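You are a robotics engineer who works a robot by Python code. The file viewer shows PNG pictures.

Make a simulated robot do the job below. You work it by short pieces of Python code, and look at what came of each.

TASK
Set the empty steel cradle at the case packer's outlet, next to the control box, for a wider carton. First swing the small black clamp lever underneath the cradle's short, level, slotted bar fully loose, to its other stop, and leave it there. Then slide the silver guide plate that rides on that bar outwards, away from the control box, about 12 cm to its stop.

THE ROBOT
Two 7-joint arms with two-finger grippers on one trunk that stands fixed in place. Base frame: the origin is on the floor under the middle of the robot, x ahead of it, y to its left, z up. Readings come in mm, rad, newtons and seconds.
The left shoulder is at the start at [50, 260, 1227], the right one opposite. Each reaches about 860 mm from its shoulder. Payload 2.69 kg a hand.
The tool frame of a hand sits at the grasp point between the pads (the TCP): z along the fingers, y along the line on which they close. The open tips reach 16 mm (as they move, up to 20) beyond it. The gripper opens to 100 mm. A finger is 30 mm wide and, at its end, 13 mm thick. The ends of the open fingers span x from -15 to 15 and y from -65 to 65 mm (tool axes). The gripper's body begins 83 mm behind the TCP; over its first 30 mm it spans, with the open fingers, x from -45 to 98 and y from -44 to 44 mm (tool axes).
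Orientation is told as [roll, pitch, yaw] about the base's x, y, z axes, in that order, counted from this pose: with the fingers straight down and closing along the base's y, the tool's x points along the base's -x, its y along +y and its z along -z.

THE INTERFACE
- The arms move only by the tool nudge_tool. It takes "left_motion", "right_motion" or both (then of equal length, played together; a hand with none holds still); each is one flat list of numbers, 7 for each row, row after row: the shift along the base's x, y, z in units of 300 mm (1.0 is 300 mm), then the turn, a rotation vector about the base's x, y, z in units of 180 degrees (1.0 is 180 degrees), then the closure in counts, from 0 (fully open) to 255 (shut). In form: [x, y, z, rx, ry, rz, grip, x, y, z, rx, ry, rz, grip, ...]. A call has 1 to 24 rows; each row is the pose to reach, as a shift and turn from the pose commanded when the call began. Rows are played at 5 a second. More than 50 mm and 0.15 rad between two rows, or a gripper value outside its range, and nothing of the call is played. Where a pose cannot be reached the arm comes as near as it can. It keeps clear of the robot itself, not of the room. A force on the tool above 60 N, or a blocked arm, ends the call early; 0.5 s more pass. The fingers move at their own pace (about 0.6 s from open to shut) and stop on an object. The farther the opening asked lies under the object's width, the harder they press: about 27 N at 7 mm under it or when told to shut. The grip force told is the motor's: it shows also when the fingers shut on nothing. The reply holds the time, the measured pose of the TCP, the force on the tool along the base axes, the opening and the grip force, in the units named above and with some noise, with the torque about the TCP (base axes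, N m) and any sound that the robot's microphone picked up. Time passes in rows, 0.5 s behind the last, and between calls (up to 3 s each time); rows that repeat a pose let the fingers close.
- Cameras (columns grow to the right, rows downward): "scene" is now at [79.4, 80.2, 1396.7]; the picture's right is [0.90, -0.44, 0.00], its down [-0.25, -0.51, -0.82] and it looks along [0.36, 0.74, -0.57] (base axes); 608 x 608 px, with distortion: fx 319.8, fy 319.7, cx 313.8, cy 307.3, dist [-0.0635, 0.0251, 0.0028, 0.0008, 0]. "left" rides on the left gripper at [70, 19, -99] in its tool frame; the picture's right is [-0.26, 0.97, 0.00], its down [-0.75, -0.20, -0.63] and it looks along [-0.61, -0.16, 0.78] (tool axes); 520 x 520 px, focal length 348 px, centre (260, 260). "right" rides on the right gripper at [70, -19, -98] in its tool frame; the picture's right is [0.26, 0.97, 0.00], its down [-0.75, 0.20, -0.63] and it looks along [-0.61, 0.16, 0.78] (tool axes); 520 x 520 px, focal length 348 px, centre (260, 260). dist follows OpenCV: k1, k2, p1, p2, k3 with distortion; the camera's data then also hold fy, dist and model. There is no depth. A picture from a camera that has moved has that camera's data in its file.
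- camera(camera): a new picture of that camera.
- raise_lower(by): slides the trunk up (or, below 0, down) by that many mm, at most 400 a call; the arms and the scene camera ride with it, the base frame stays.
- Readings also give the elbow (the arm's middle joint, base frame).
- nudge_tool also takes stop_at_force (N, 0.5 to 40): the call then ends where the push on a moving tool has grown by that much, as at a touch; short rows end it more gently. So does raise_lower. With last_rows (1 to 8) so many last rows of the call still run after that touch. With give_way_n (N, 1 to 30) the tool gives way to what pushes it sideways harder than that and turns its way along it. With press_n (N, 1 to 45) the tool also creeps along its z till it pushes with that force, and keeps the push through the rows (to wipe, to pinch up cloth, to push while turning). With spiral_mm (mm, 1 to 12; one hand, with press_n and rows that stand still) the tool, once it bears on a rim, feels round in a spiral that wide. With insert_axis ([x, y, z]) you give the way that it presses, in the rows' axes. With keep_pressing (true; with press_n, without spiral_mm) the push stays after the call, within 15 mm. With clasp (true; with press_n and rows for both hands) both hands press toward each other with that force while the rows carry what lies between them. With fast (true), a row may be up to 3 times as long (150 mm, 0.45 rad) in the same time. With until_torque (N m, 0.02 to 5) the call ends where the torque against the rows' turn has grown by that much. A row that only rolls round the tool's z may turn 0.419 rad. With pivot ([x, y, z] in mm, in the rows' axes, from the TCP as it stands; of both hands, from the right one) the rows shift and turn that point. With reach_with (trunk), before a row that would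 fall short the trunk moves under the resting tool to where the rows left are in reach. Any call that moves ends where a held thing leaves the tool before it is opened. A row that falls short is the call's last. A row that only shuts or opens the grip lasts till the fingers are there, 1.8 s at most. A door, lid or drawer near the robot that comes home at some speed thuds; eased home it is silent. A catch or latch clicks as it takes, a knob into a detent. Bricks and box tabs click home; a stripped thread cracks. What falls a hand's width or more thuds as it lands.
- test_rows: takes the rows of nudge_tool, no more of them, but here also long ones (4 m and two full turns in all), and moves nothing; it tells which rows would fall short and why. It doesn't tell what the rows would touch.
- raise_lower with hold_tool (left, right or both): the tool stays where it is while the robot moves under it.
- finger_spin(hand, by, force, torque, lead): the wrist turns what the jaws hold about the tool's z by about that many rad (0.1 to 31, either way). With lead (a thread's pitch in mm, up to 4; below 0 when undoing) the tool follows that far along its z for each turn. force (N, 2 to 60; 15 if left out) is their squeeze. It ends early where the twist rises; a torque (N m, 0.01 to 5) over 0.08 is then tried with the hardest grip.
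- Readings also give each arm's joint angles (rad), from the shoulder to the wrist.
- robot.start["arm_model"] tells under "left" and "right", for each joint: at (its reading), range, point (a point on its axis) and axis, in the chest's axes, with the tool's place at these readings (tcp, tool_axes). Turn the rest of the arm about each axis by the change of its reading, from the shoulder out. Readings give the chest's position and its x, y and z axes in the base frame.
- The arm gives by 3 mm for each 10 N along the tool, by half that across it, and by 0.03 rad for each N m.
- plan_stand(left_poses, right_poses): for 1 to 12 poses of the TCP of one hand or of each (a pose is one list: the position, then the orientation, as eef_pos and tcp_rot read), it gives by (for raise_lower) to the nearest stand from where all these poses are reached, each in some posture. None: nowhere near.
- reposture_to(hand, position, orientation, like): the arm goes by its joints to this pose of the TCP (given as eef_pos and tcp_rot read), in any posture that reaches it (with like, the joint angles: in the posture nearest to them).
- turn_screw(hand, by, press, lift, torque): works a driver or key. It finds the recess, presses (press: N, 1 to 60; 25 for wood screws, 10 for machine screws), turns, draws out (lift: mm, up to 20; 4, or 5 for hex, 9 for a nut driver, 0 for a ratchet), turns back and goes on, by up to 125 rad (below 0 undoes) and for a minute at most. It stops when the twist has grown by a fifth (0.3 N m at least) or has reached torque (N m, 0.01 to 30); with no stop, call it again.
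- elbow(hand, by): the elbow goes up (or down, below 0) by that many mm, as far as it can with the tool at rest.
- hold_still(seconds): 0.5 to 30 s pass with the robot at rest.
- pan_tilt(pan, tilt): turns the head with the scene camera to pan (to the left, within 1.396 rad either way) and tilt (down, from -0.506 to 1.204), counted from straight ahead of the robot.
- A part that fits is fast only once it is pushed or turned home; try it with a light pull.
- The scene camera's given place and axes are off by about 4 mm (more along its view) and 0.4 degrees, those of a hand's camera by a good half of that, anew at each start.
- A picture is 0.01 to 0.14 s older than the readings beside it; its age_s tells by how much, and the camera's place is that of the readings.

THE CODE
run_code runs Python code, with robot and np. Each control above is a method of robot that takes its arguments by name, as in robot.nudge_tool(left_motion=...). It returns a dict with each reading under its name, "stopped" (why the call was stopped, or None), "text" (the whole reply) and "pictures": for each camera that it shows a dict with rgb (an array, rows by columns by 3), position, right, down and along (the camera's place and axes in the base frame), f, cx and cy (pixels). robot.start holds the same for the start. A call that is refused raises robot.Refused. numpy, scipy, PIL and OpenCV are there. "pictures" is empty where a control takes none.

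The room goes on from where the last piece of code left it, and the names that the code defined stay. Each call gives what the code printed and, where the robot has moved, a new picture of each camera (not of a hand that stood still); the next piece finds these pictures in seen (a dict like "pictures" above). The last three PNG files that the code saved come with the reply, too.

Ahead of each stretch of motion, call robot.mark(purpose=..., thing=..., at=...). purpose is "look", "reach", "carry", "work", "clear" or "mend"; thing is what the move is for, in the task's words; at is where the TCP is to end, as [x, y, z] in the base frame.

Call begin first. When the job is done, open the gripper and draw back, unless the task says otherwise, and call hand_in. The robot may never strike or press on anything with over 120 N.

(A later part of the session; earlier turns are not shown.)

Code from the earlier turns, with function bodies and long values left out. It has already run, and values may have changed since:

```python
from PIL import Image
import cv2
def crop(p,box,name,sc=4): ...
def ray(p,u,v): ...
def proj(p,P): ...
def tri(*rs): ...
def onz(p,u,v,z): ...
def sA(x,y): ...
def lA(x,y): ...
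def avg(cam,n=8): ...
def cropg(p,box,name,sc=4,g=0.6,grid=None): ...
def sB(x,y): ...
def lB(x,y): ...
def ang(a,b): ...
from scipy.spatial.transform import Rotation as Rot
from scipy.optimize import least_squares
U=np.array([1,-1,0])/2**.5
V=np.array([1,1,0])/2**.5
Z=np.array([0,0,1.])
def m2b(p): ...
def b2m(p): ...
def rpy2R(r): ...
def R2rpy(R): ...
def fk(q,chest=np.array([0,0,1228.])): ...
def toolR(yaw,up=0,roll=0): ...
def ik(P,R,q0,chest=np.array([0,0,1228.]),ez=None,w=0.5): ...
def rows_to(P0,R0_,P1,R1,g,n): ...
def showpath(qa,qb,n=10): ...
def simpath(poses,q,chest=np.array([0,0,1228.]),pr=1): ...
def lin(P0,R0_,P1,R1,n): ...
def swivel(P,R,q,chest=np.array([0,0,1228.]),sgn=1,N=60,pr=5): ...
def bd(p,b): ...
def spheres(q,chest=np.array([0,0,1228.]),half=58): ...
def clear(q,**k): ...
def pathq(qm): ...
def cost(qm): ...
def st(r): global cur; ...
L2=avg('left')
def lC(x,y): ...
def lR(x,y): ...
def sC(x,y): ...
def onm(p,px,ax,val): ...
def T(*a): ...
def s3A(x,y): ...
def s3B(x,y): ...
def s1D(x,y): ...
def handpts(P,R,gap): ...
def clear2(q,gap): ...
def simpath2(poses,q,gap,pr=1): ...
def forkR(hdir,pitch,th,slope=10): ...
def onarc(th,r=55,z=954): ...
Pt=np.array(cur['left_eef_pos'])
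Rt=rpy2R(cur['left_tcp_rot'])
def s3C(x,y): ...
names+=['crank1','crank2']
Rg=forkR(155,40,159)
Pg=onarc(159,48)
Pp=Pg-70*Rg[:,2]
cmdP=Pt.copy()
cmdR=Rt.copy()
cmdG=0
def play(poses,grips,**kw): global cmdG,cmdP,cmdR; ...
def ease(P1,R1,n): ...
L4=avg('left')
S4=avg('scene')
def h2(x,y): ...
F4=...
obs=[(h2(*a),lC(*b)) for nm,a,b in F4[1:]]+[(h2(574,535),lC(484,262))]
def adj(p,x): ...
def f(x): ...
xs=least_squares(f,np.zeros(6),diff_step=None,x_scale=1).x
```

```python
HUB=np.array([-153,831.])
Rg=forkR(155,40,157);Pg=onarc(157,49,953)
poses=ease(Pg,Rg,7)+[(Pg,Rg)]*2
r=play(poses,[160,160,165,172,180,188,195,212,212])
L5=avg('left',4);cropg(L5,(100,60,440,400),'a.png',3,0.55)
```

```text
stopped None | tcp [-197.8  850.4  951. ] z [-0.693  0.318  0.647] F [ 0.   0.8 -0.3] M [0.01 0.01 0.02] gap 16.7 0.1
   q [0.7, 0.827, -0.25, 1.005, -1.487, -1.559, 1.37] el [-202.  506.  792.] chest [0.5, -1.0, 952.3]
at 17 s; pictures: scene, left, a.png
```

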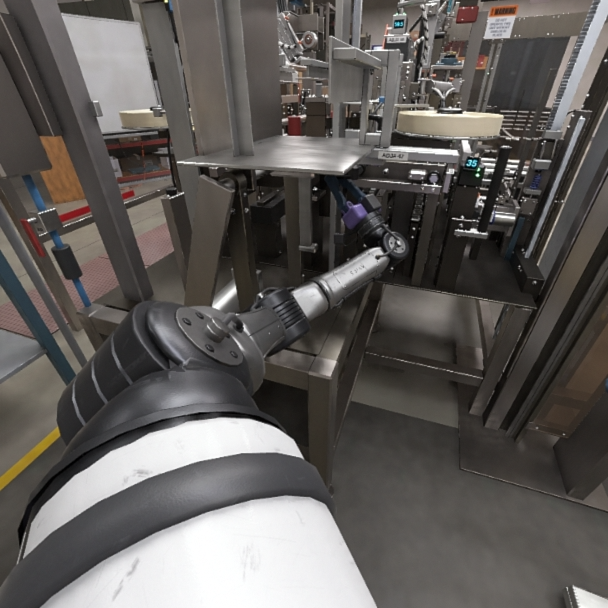

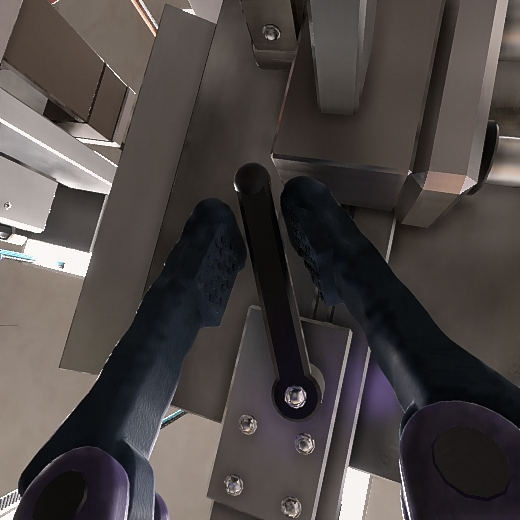

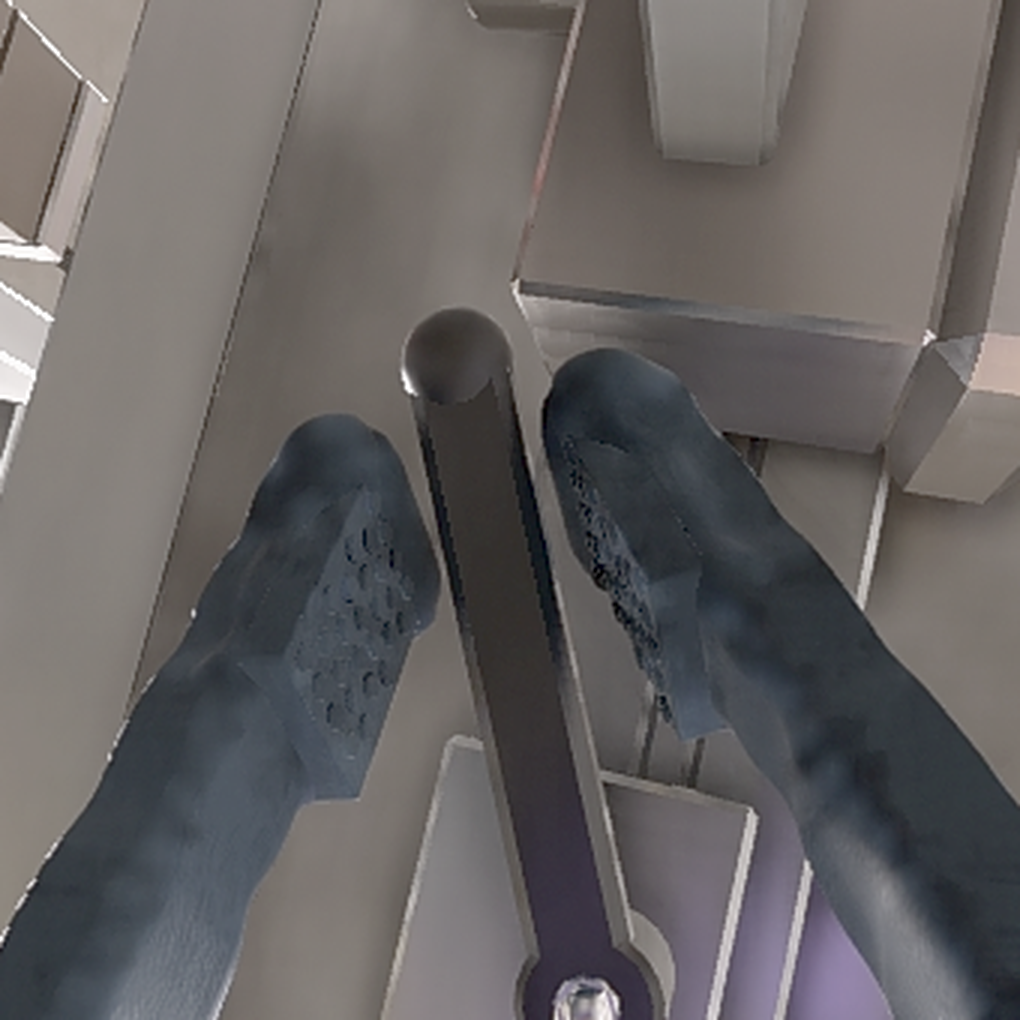

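```python
def rearpose(t): return (onarc(t,49,953),forkR(155+(t-157)*.5,40,t))
ths=list(157-np.cumsum([2]*8+[3]*16))
robot.mark(purpose='work',thing='small black clamp lever under the slotted bar',at=[float(x) for x in rearpose(ths[-1])[0]])
r=play([rearpose(t) for t in ths],[212]*24,stop_at_force=12)
print(r['text'])
def curang(): d=b2m(cur['left_eef_pos'])[:2]-HUB;return np.degrees(np.arctan2(d[1],d[0]))%360,np.linalg.norm(d)
print(curang())
L6=avg('left',4);cropg(L6,(0,0,520,520),'a.png',2,0.55)
```

```text
stopped stopped in row 5 (left hand): the force on the tool changed by as much as was asked; the commanded pose now lies on the row's line, as far along as the tool got | tcp [-198.   852.1  951.4] z [-0.682  0.34   0.647] F [-0.8 -4.2  1.8] M [0.01 0.03 0.05] gap 17.9 2.0
   q [0.684, 0.833, -0.246, 1.023, -1.48, -1.541, 1.461] el [-207.  501.  789.] chest [0.2, -1.2, 952.3]
t: 18.2
left_eef_pos: [462.5, 742.5, 951.4]
left_tcp_rot: [-3.096, -0.866, -1.308]
left_wrist_force: [-3.6, -2.4, 1.8]
left_moment: [0.03, 0.01, 0.05]
left_finger_gap: 17.9
left_grip_force: 2.0
left_joint angles: [0.684, 0.833, -0.246, 1.023, -1.48, -1.541, 1.461]
left_elbow: [207.5, 500.9, 788.9]
right_eef_pos: [371.4, 62.9, 943.4]
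right_tcp_rot: [0.001, 0.001, 0.0]
right_wrist_force: [-0.8, 0.0, -0.5]
right_moment: [0.01, -0.01, 0.02]
right_finger_gap: 100.0
right_grip_force: 0.1
right_joint angles: [2.019, 0.038, -1.463, 1.534, -1.124, 1.702, -1.592]
right_elbow: [347.7, -253.1, 1100.3]
left joints allow a turn about the tool's z of: [4.363, -1.396]
trunk travel left (down, up): [-10.0, 312.0]
chest position: [0.2, -1.2, 952.3]
chest axes: [[1.0, 0.0, 0.0005], [0.0, 1.0, 0.0004], [-0.0005, -0.0004, 1.0]]
head pan, tilt: [1.114, 0.604]
stopped in row 5 (left hand): the force on the tool changed by as much as was asked; the commanded pose now lies on the row's line, as far along as the tool got
(np.float64(154.91163238515978), np.float64(49.6766468053754))
at 18 s; pictures: scene, left, a.png
```

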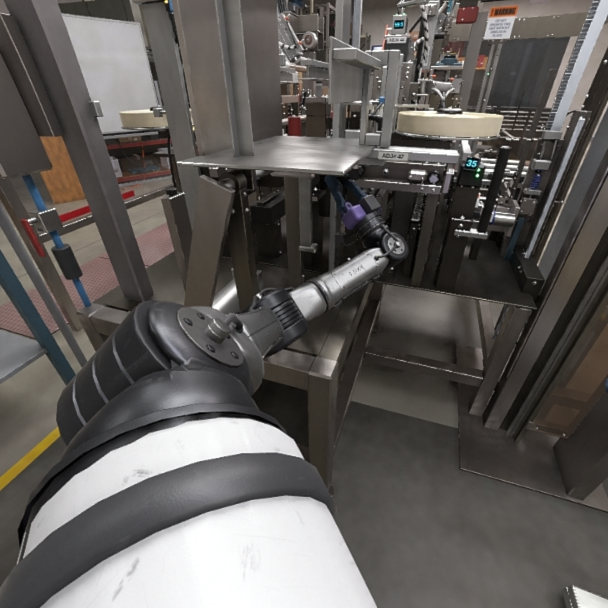

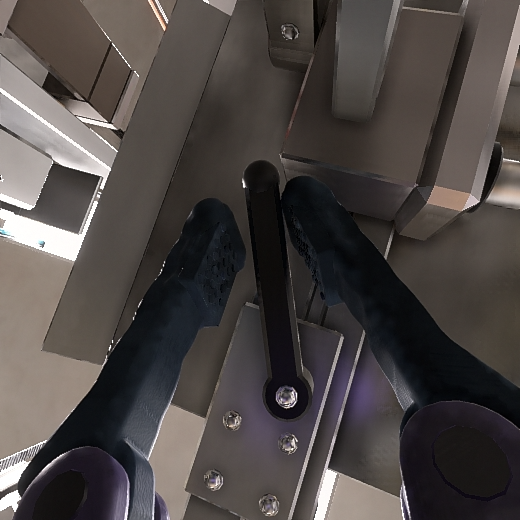

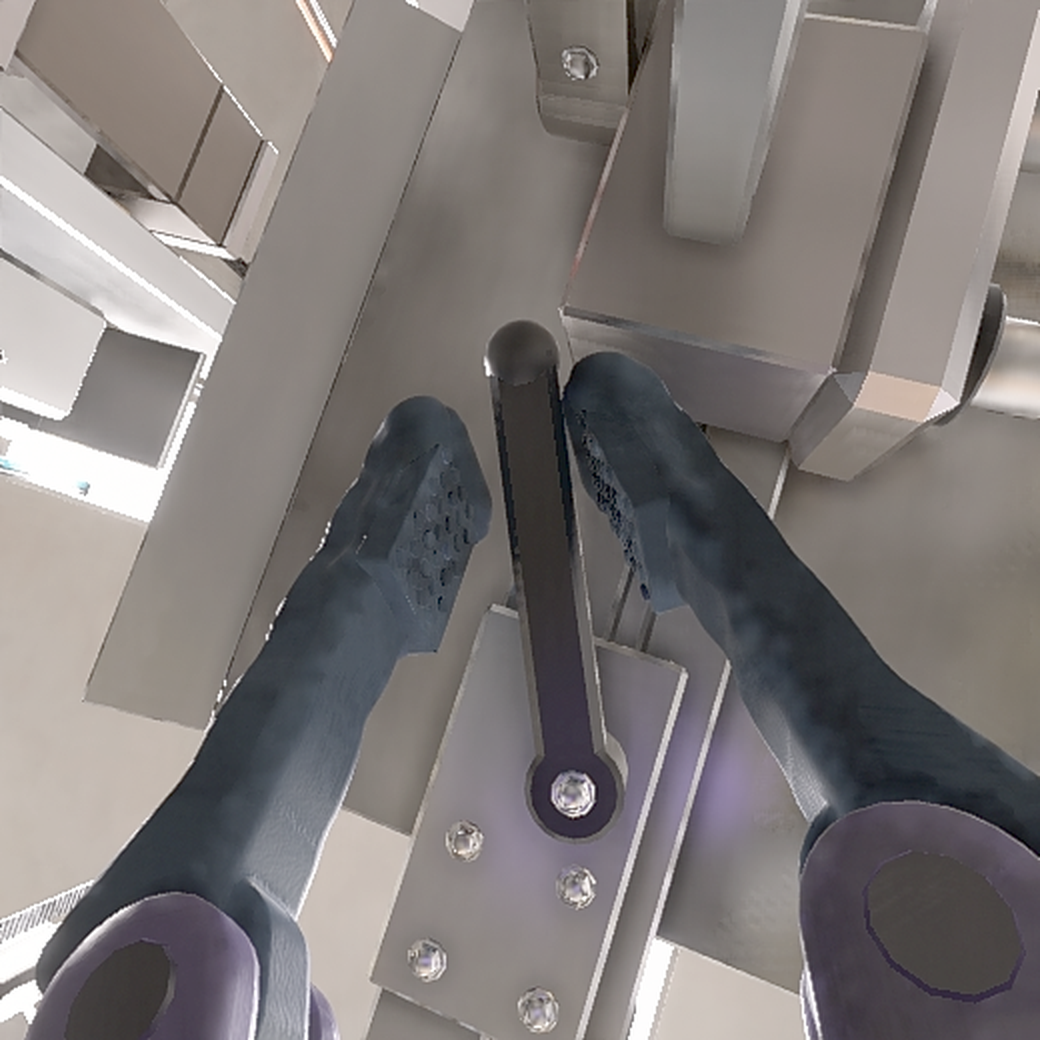

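```python
def leverang(p,tip,hub):
    a=onm(p,tip,2,949);b=onm(p,hub,2,956);d=a-b;return round(np.degrees(np.arctan2(d[1],d[0]))%360,1),a.round(1),b.round(1)
print(leverang(L6,h2(521,357),h2(572,793)),leverang(L5,(252,180),(294.5,396.5)),leverang(L4,h2(506,244),h2(574,535)))
def frontpose(t): return (onarc(t,48,952),forkR(155,40,t))
ths=list(153+np.cumsum([2]*8+[3]*16))
robot.mark(purpose='work',thing='small black clamp lever under the slotted bar',at=[float(x) for x in frontpose(ths[-1])[0]])
r=play([frontpose(t) for t in ths],[212]*24,stop_at_force=12)
print([l for l in r['text'].split('\n') if 'sound' in l or 'hear' in l or 'allow' in l])
print(curang())
L7=avg('left',4);cropg(L7,(0,0,520,520),'a.png',2,0.55)
```

```text
(np.float64(156.2), array([-218.7,  857.7,  949. ]), array([-149.8,  827.4,  956. ])) (np.float64(156.6), array([-220.1,  859.4,  949. ]), array([-150.2,  829.1,  956. ])) (np.float64(156.8), array([-220.2,  859.3,  949. ]), array([-150.4,  829.5,  956. ]))
stopped stopped in row 8 (left hand): the force on the tool changed by as much as was asked; the commanded pose now lies on the row's line, as far along as the tool got | tcp [-196.8  847.3  951.6] z [-0.685  0.344  0.642] F [ 1.3  4.5 -0.6] M [ 0.01  0.   -0.04] gap 17.9 2.3
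   q [0.663, 0.841, -0.239, 1.063, -1.464, -1.548, 1.168] el [-212.  502.  788.] chest [0.8, -0.8, 952.2]
["left joints allow a turn about the tool's z of: [4.189, -1.745]"]
(np.float64(159.55229589515437), np.float64(46.73235535069828))
at 20 s; pictures: scene, left, a.png
```

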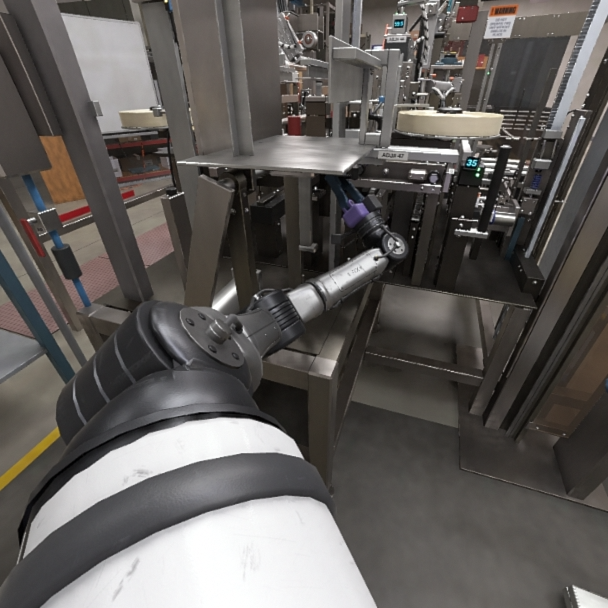

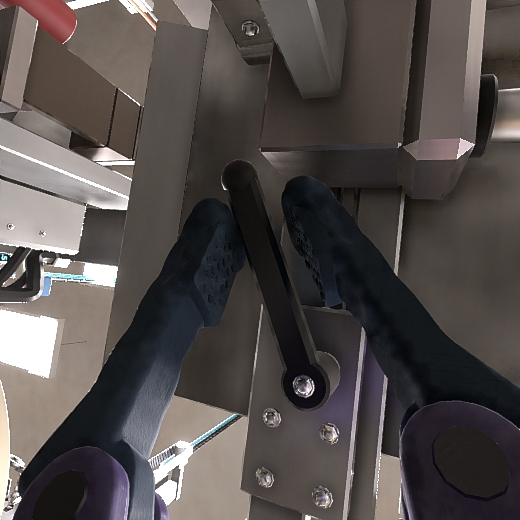

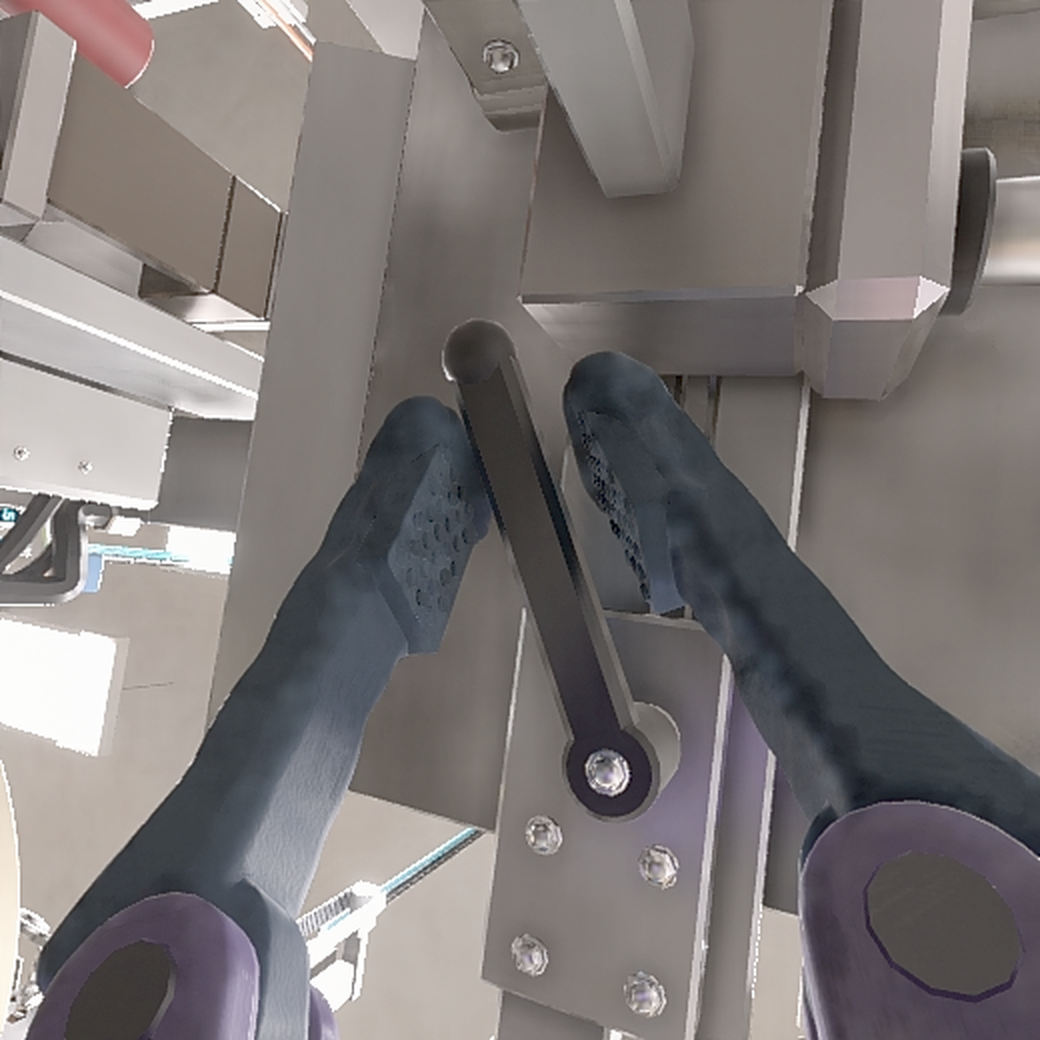

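```python
def ortho(p,z,ur,vr,res=0.1):
    us=np.arange(*ur,res);vs=np.arange(*vr,res);uu,vv=np.meshgrid(us,vs[::-1])
    P=uu[...,None]*U+vv[...,None]*V+z*Z-p['position']
    x=P@p['right']/(P@p['along'])*p['f']+p['cx']-.5;y=P@p['down']/(P@p['along'])*p['f']+p['cy']-.5
    return cv2.remap((255*(p['rgb']/255.)**.5).astype(np.float32),x.astype(np.float32),y.astype(np.float32),cv2.INTER_CUBIC)
def shift(pa,pb,c,h):
    A=ortho(adj(pa,xs),c[2],(c[0]-h,c[0]+h),(c[1]-h,c[1]+h)).mean(2);B=ortho(adj(pb,xs),c[2],(c[0]-h-5,c[0]+h+5),(c[1]-h-5,c[1]+h+5)).mean(2)
    m=cv2.matchTemplate(B,A,cv2.TM_CCOEFF_NORMED);_,mx,_,l=cv2.minMaxLoc(m);return (round((l[0]-50)*.1,1),round(-(l[1]-50)*.1,1),round(mx,2))
feat=dict(ball=((-222,861,949),8),hub=((-153,831,957),10),block=((-238,860,962),6),block2=((-238,808,962),8),scr=((-128.5,852,990),5),scr2=((-128.5,827,990),5))
for nm,p in (('L4',L4),('L6',L6),('L7',L7)):
    print(nm,{k:shift(L5,p,*v) for k,v in feat.items()})
Image.fromarray(np.vstack([ortho(adj(p,xs),952,(-255,-135),(815,875),.12) for p in (L5,L6,L7)]).clip(0,255).astype(np.uint8)).save('a.png')
```

```text
L4 {'ball': (0.1, 0.1, 0.87), 'hub': (-0.7, 0.6, 0.86), 'block': (0.4, 0.1, 0.66), 'block2': (0.9, 0.1, 0.74), 'scr': (-0.7, 0.3, 0.47), 'scr2': (-0.4, 0.8, 0.52)}
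L6 {'ball': (1.4, -1.8, 0.95), 'hub': (0.7, -1.6, 0.95), 'block': (1.4, -1.6, 0.88), 'block2': (1.4, -1.3, 0.94), 'scr': (0.6, -1.7, 0.67), 'scr2': (0.6, -1.6, 0.73)}
L7 {'ball': (0.8, -1.9, 0.93), 'hub': (-0.7, -1.1, 0.9), 'block': (1.1, -3.0, 0.64), 'block2': (1.1, -0.9, 0.82), 'scr': (-1.1, -1.3, 0.68), 'scr2': (-1.0, -0.8, 0.79)}
at 20 s; pictures: a.png
```

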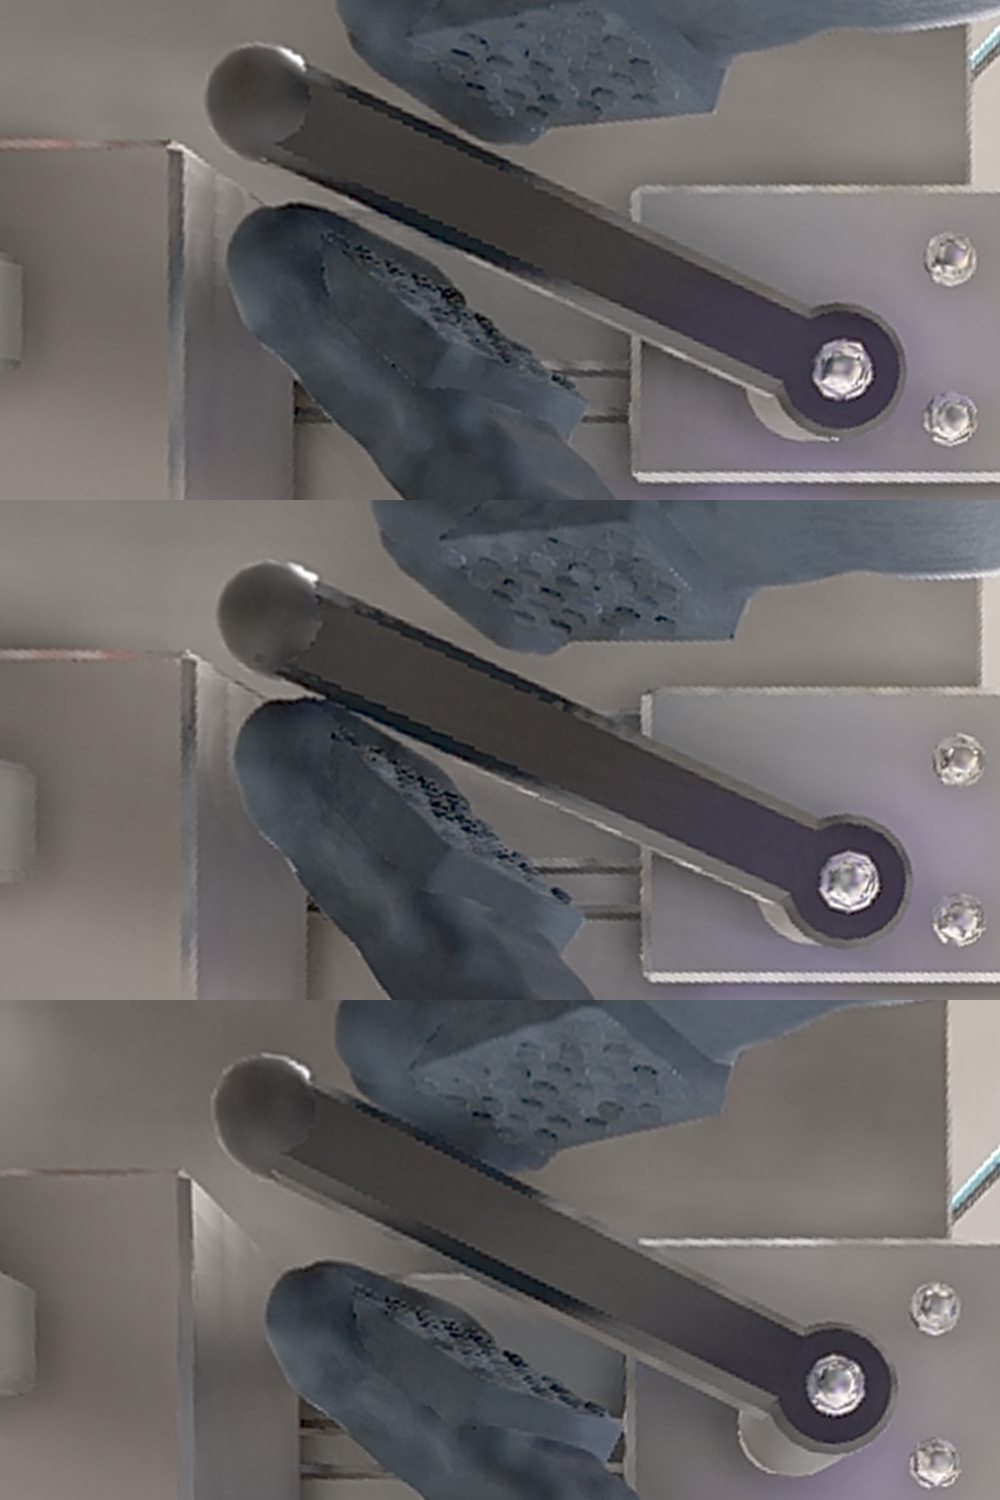

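```python
ths=list(162+np.cumsum([2]*10+[3]*14))
r=play([frontpose(t) for t in ths],[212]*24,stop_at_force=19)
def extra(r): print([l for l in r['text'].split('\n') if not l.startswith(('left_','right_','chest','head','trunk'))])
extra(r);print(curang())
L8=avg('left',4)
Image.fromarray(ortho(adj(L8,xs),952,(-260,-100),(750,900),.16).clip(0,255).astype(np.uint8)).save('a.png')
```

```text
stopped stopped in row 5 (left hand): the force on the tool changed by as much as was asked; the commanded pose now lies on the row's line, as far along as the tool got | tcp [-196.4  847.2  951.9] z [-0.683  0.342  0.646] F [ 3.1  7.8 -0.4] M [-0.01  0.01 -0.16] gap 18.4 3.8
   q [0.663, 0.841, -0.241, 1.061, -1.468, -1.55, 1.115] el [-212.  502.  788.] chest [1.0, -0.7, 952.2]
['t: 21.7', "left joints allow a turn about the tool's z of: [4.014, -1.745]", "stopped in row 5 (left hand): the force on the tool changed by as much as was asked; the commanded pose now lies on the row's line, as far along as the tool got"]
(np.float64(159.5328524848447), np.float64(46.285420336388746))
at 22 s; pictures: scene, left, a.png
```

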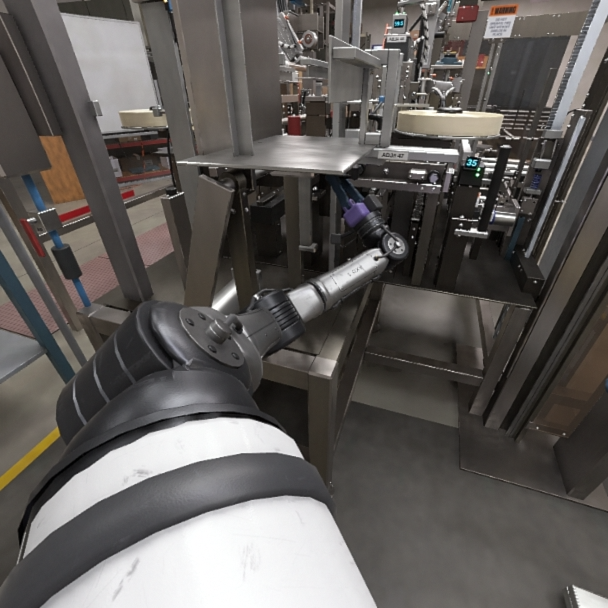

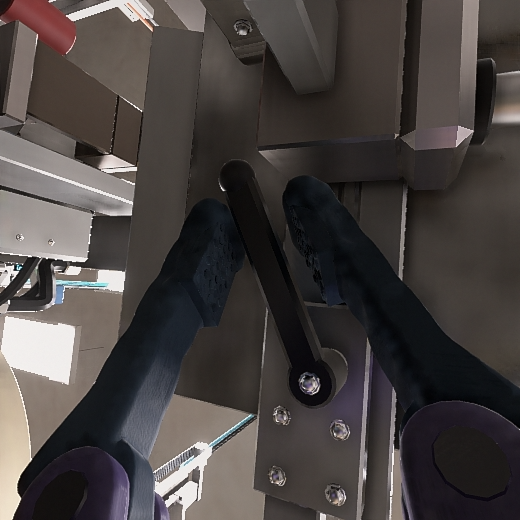

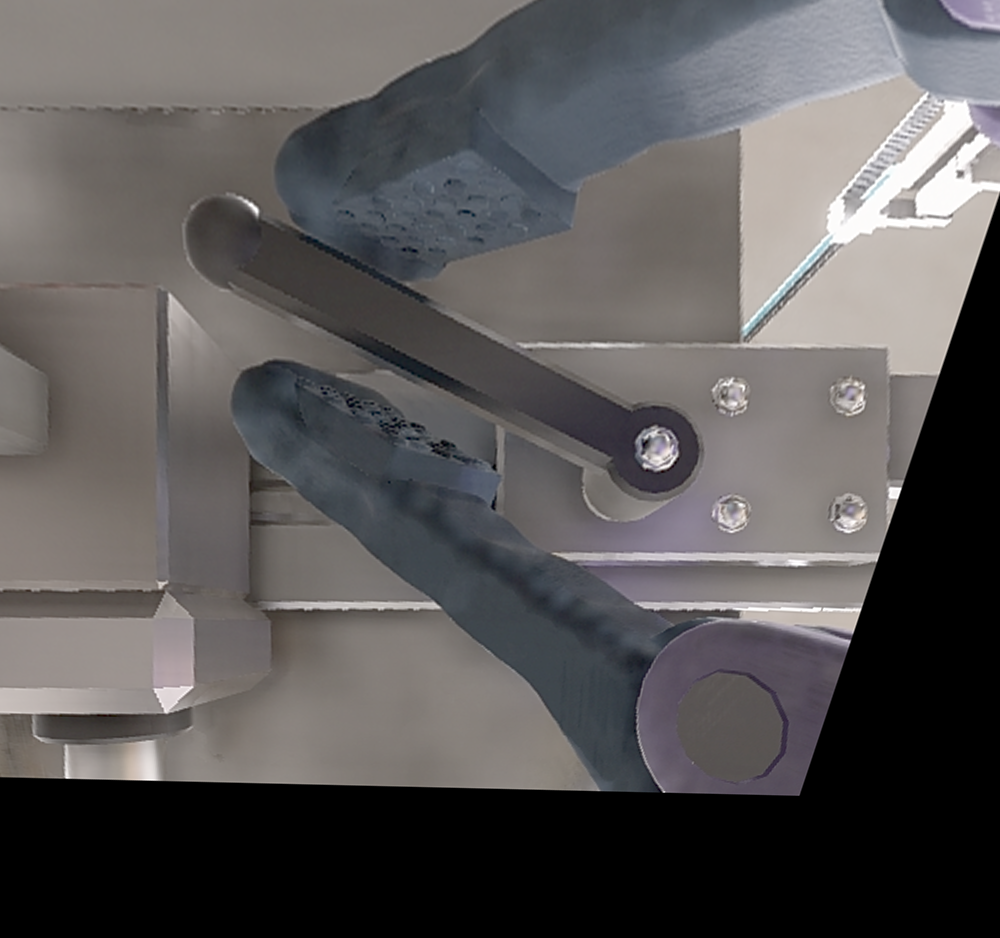

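```python
print({k:shift(L5,L8,*v) for k,v in feat.items()})
def rearpose(t): return (onarc(t,51,953),forkR(155+(t-157)*.5,40,t))
ths=list(157-np.cumsum([2]*16))
robot.mark(purpose='work',thing='small black clamp lever under the slotted bar',at=[float(x) for x in rearpose(ths[-1])[0]])
poses=lin(cmdP,cmdR,*rearpose(157),3)+[rearpose(t) for t in ths]
r=play(poses,[212]*len(poses),stop_at_force=37)
extra(r);print(curang())
L9=avg('left',4)
def topview(p,name='a.png'): Image.fromarray(ortho(adj(p,xs),952,(-260,-70),(790,940),.19).clip(0,255).astype(np.uint8)).save(name)
topview(L9)
```

```text
{'ball': (-0.2, -1.5, 0.92), 'hub': (-1.0, -1.5, 0.9), 'block': (-0.2, -2.9, 0.62), 'block2': (-0.4, -1.4, 0.79), 'scr': (-1.1, -1.8, 0.44), 'scr2': (-1.1, -1.5, 0.73)}
stopped None | tcp [-184.1  869.7  955.2] z [-0.588  0.496  0.64 ] F [-3.5 -0.7  0.1] M [ 0.01 -0.01 -0.01] gap 17.5 1.5
   q [0.613, 0.871, -0.22, 1.129, -1.41, -1.377, 1.84] el [-226.  494.  788.] chest [0.2, -0.9, 952.3]
['t: 25.8', "left joints allow a turn about the tool's z of: [4.887, -1.047]"]
(np.float64(128.7836192936754), np.float64(49.699156032767846))
at 26 s; pictures: scene, left, a.png
```

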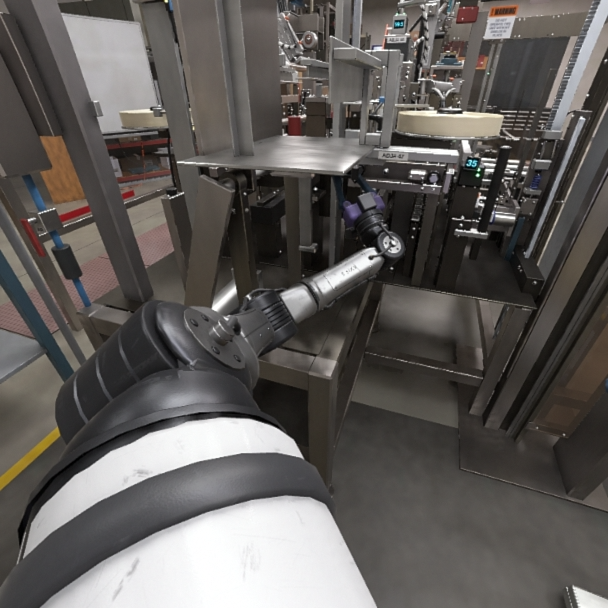

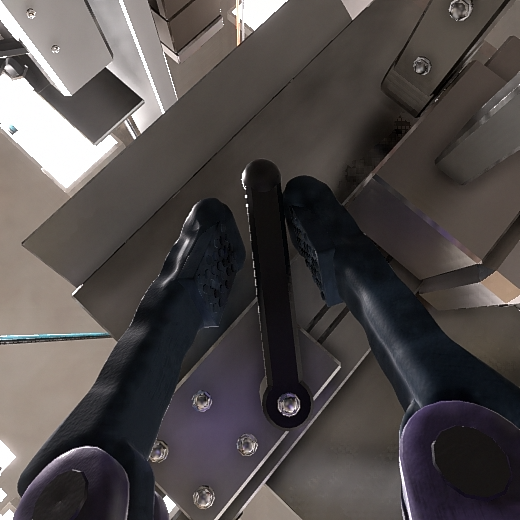

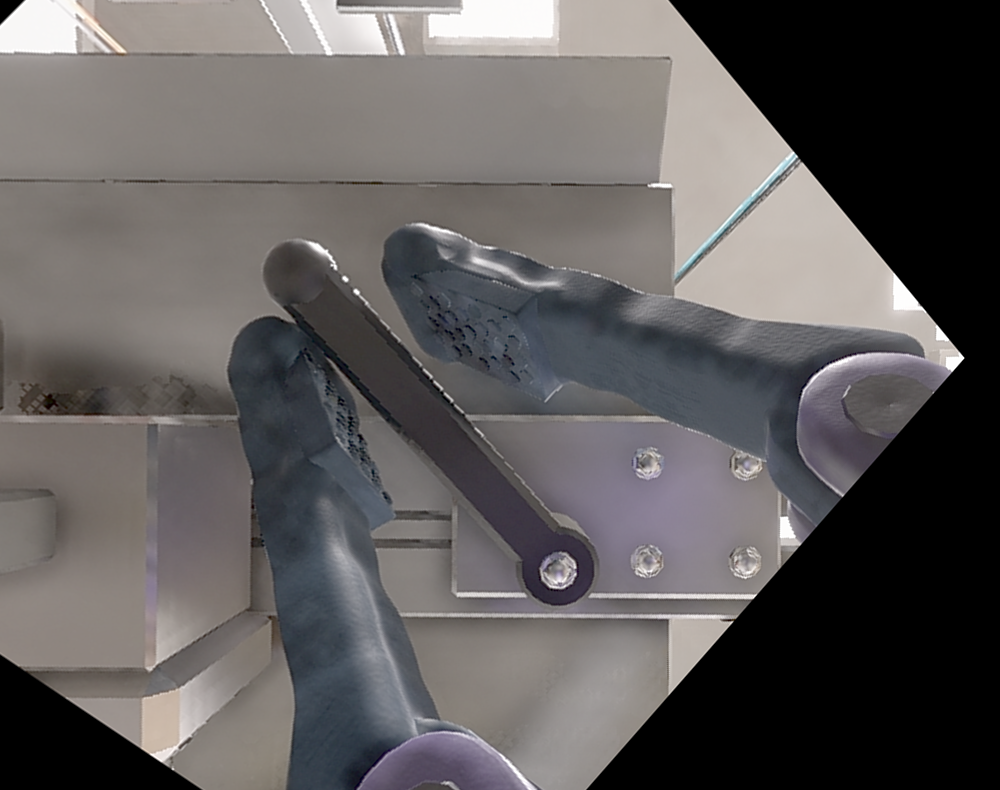

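```python
q=np.array(cur['left_joint angles']);print(names)
for k in (.5,.3):
    print(k);simpath2([(onarc(t,51,952),forkR(139+(t-125)*k,40,t)) for t in range(115,10,-10)],q,18,1)
```

```text
['plate', 'bar', 'carriage', 'block', 'post', 'column', 'frame', 'machine', 'righthand', 'crank1', 'crank2']
0.5
1 [ 0.58  0.89 -0.22  1.16 -1.39 -1.32  2.  ] 0.0 wr [-65. 764. 820.] el [-232.  493.  785.] [ 38.  37.  27.  36.  35.  53. 124.  91. 349.  72.  55.]
2 [ 0.55  0.9  -0.21  1.2  -1.37 -1.27  2.14] 0.0 wr [-67. 758. 820.] el [-239.  490.  785.] [ 36.  37.  28.  44.  44.  50. 124.  90. 351.  66.  52.]
3 [ 0.52  0.92 -0.21  1.23 -1.36 -1.22  2.28] 0.0 wr [-70. 752. 820.] el [-247.  487.  785.] [ 36.  36.  28.  53.  51.  47. 125.  91. 353.  61.  48.]
4 [ 0.48  0.94 -0.2   1.28 -1.34 -1.17  2.42] 0.0 wr [-72. 744. 820.] el [-256.  484.  785.] [ 35.  33.  26.  62.  59.  43. 125.  93. 355.  56.  44.]
5 [ 0.44  0.96 -0.19  1.32 -1.33 -1.12  2.55] 0.0 wr [-76. 737. 820.] el [-265.  480.  786.] [ 35.  31.  23.  71.  68.  38. 126.  92. 355.  51.  37.]
6 [ 0.4   0.98 -0.18  1.36 -1.31 -1.08  2.68] 0.0 wr [-80. 729. 820.] el [-276.  477.  788.] [ 34.  28.  18.  80.  77.  33. 128.  93. 357.  46.  31.]
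7 [ 0.35  1.01 -0.16  1.41 -1.3  -1.04  2.81] 0.0 wr [-86. 720. 820.] el [-287.  472.  791.] [ 34.  25.  14.  88.  84.  29. 131.  96. 358.  41.  24.]
8 [ 0.29  1.04 -0.14  1.45 -1.3  -1.    2.95] 0.0 wr [-92. 712. 820.] el [-299.  468.  795.] [ 34.  23.   9.  96.  86.  25. 135. 100. 359.  34.  18.]
9 [ 0.25  0.76  0.21  1.51 -1.56 -0.65  2.99] 4.2 wr [-99. 701. 823.] el [-256.  438.  728.] [ 33.  21.   7.  99.  89.  60.  99. 108. 347.  79.  78.]
10 [ 0.24  0.65  0.35  1.6  -1.57 -0.46  2.99] 16.1 wr [-105.  685.  833.] el [-236.  422.  706.] [ 29.  16.   2.  97.  91.  75.  95. 120. 337. 101.  98.]
11 [ 0.26  0.53  0.48  1.66 -1.57 -0.23  2.99] 24.0 wr [-116.  673.  841.] el [-207.  407.  686.] [ 26.  13.   0.  94.  89.  89.  93. 131. 327. 122. 114.]
0.3
1 [ 0.61  0.87 -0.23  1.13 -1.41 -1.34  2.02] 0.0 wr [-62. 768. 820.] el [-225.  495.  786.] [ 37.  37.  26.  36.  35.  57. 125.  91. 346.  77.  59.]
2 [ 0.6   0.87 -0.23  1.15 -1.41 -1.3   2.18] 0.0 wr [-59. 765. 820.] el [-226.  494.  785.] [ 36.  36.  28.  43.  43.  57. 124.  90. 345.  76.  59.]
3 [ 0.59  0.87 -0.23  1.17 -1.4  -1.27  2.33] 0.0 wr [-57. 761. 820.] el [-228.  493.  783.] [ 35.  34.  27.  52.  50.  57. 123.  91. 344.  76.  59.]
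4 [ 0.57  0.87 -0.23  1.19 -1.39 -1.24  2.46] 0.0 wr [-54. 756. 820.] el [-230.  491.  782.] [ 34.  32.  24.  60.  58.  57. 122.  93. 343.  74.  59.]
5 [ 0.55  0.88 -0.22  1.23 -1.39 -1.22  2.58] 0.0 wr [-52. 750. 820.] el [-234.  489.  780.] [ 34.  29.  21.  69.  67.  57. 121.  93. 342.  72.  58.]
6 [ 0.53  0.89 -0.21  1.27 -1.37 -1.19  2.7 ] 0.0 wr [-51. 743. 820.] el [-238.  486.  778.] [ 34.  27.  17.  77.  76.  56. 120.  94. 341.  69.  57.]
7 [ 0.5   0.89 -0.2   1.31 -1.36 -1.17  2.8 ] 0.0 wr [-50. 734. 820.] el [-245.  483.  777.] [ 34.  24.  12.  85.  84.  55. 120.  97. 339.  66.  56.]
8 [ 0.46  0.9  -0.19  1.36 -1.35 -1.15  2.9 ] 0.0 wr [-51. 725. 820.] el [-252.  479.  775.] [ 35.  23.   9.  93.  92.  54. 120. 101. 337.  62.  55.]
9 [ 0.41  0.9  -0.16  1.41 -1.35 -1.12  2.99] 0.0 wr [-52. 715. 820.] el [-258.  473.  771.] [ 35.  23.   9.  99.  99.  54. 118. 107. 335.  61.  54.]
10 [ 0.37  0.65  0.17  1.49 -1.57 -0.82  2.99] 7.7 wr [-54. 699. 826.] el [-211.  442.  716.] [ 33.  21.   7. 105. 107.  96.  90. 117. 315. 117. 119.]
11 [ 0.35  0.55  0.29  1.58 -1.57 -0.68  2.99] 17.0 wr [-58. 682. 834.] el [-194.  426.  698.] [ 29.  17.   3. 110. 112. 115.  89. 128. 304. 137. 137.]
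at 26 s; pictures: none, as the robot has not moved
```

```python
def rearpose(t): return (onarc(t,51,952),forkR(139+(t-125)*.5,40,t))
ths=list(125-np.cumsum([3]*24))
robot.mark(purpose='work',thing='small black clamp lever under the slotted bar',at=[float(x) for x in rearpose(ths[-1])[0]])
r=play([rearpose(t) for t in ths],[212]*24,stop_at_force=20)
extra(r);print(curang())
L10=avg('left',4);topview(L10)
```

```text
stopped None | tcp [-123.5  871.2  951.3] z [-0.188  0.759  0.624] F [-0.1  4.5  0.4] M [-0.33  0.11  0.5 ] gap 21.2 15.6
   q [0.342, 1.004, -0.152, 1.429, -1.274, -1.035, 2.793] el [-290.  471.  791.] chest [0.1, 1.0, 953.0]
['t: 31.4', "left joints allow a turn about the tool's z of: [5.934, -0.175]"]
(np.float64(53.66112416659689), np.float64(49.85007811831281))
at 31 s; pictures: scene, left, a.png
```

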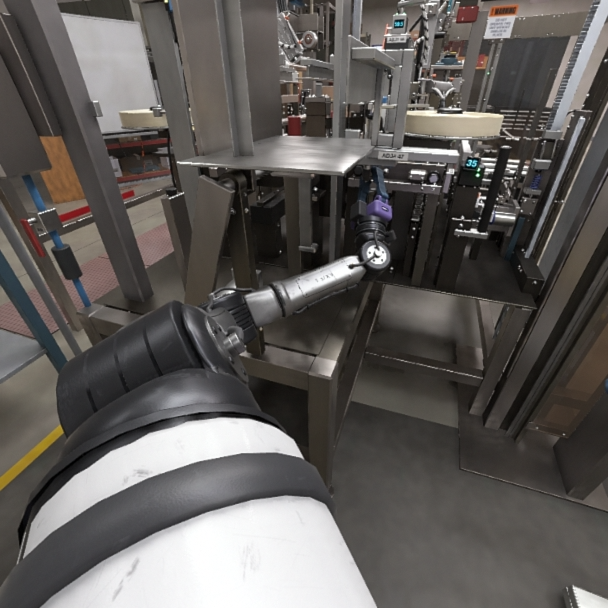

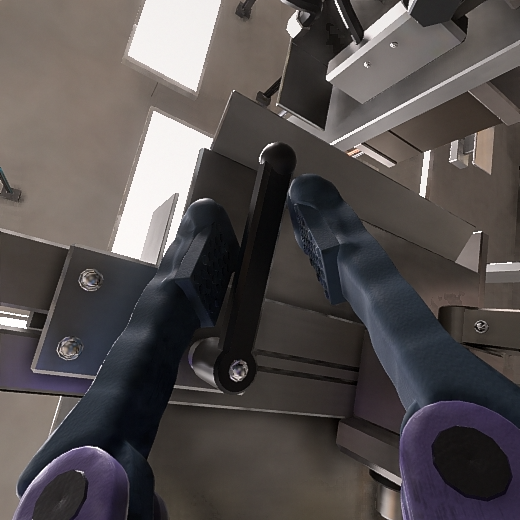

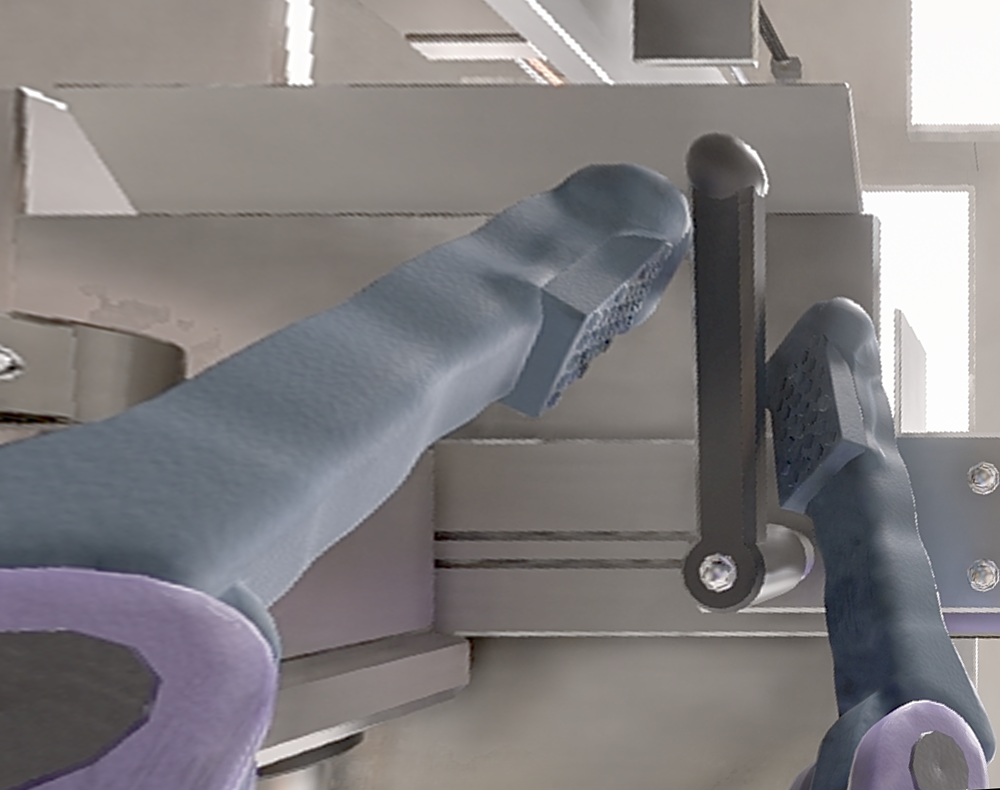

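```python
def la(p,tip,hub): return leverang(adj(p,xs),tip,hub)
print(la(L5,(252,180),(294.5,396.5)),la(L10,(277.5,160),(238,370)))
robot.mark(purpose='work',thing='small black clamp lever under the slotted bar',at=[float(x) for x in cmdP])
r=play([(cmdP,cmdR)]*3,[255]*3);extra(r)
L11=avg('left',4);topview(L11)
feat2=dict(ball=((-122,908,949),8),hub=((-123,831,957),9),scr=((-73,852,990),5),scr2=((-73,827,990),5))
print({k:shift(L10,L11,*v) for k,v in feat2.items()})
```

```text
(np.float64(156.4), array([-222.6,  861.6,  949. ]), array([-153. ,  831.2,  956. ])) (np.float64(85.8), array([-120. ,  905.3,  949. ]), array([-125.5,  830.9,  956. ]))
stopped None | tcp [-123.3  871.2  951.4] z [-0.191  0.76   0.622] F [-0.3  3.4 -0.7] M [-0.64  0.05  0.48] gap 21.1 25.8
   q [0.344, 1.002, -0.15, 1.431, -1.269, -1.035, 2.786] el [-289.  467.  789.] chest [0.0, 0.9, 953.0]
['t: 32.2', "left joints allow a turn about the tool's z of: [5.934, -0.175]"]
{'ball': (1.2, 0.4, 0.99), 'hub': (1.2, 0.6, 0.97), 'scr': (1.0, 0.5, 0.81), 'scr2': (1.0, 0.6, 0.86)}
at 32 s; pictures: scene, a.png
```

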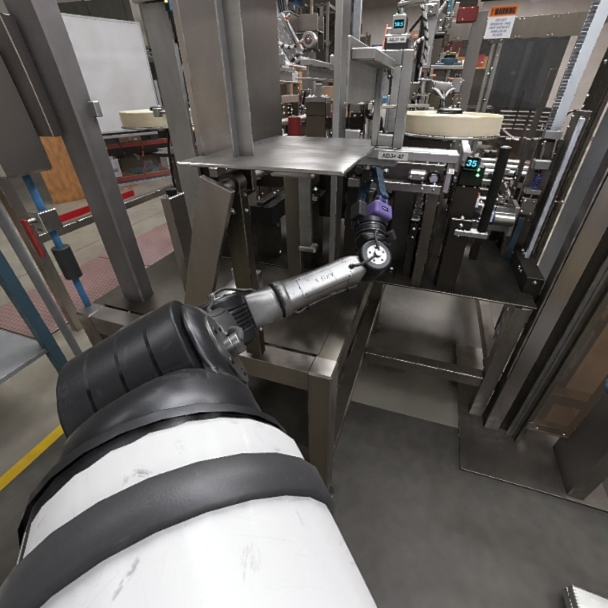

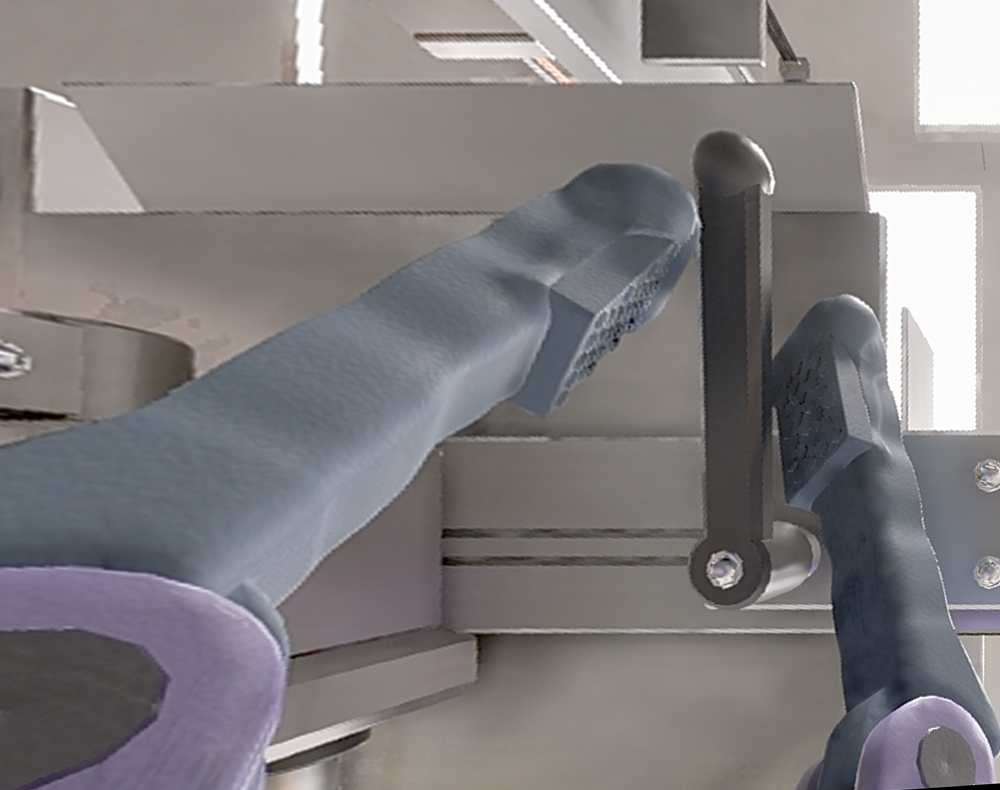

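```python
poses=[(cmdP,Rot.from_euler('z',-a,degrees=True).as_matrix()@cmdR) for a in (1.2,2.4,3.6,4.8,6)]
r=play(poses,[255]*5,until_torque=0.8);extra(r)
L12=avg('left',4);topview(L12)
print({k:shift(L11,L12,*v) for k,v in feat2.items()})
```

```text
stopped None | tcp [-122.9  871.   950.8] z [-0.119  0.783  0.61 ] F [-0.4  5.6 -0.2] M [-0.89  0.2   1.06] gap 21.9 27.0
   q [0.279, 1.051, -0.126, 1.464, -1.243, -0.981, 2.857] el [-304.  470.  798.] chest [0.2, 1.0, 953.0]
['t: 34.8', "left joints allow a turn about the tool's z of: [6.109, 0.0]"]
{'ball': (-1.9, -0.3, 0.82), 'hub': (-1.9, -0.5, 0.88), 'scr': (-1.8, -0.5, 0.73), 'scr2': (-1.8, -0.5, 0.85)}
at 35 s; pictures: scene, left, a.png
```

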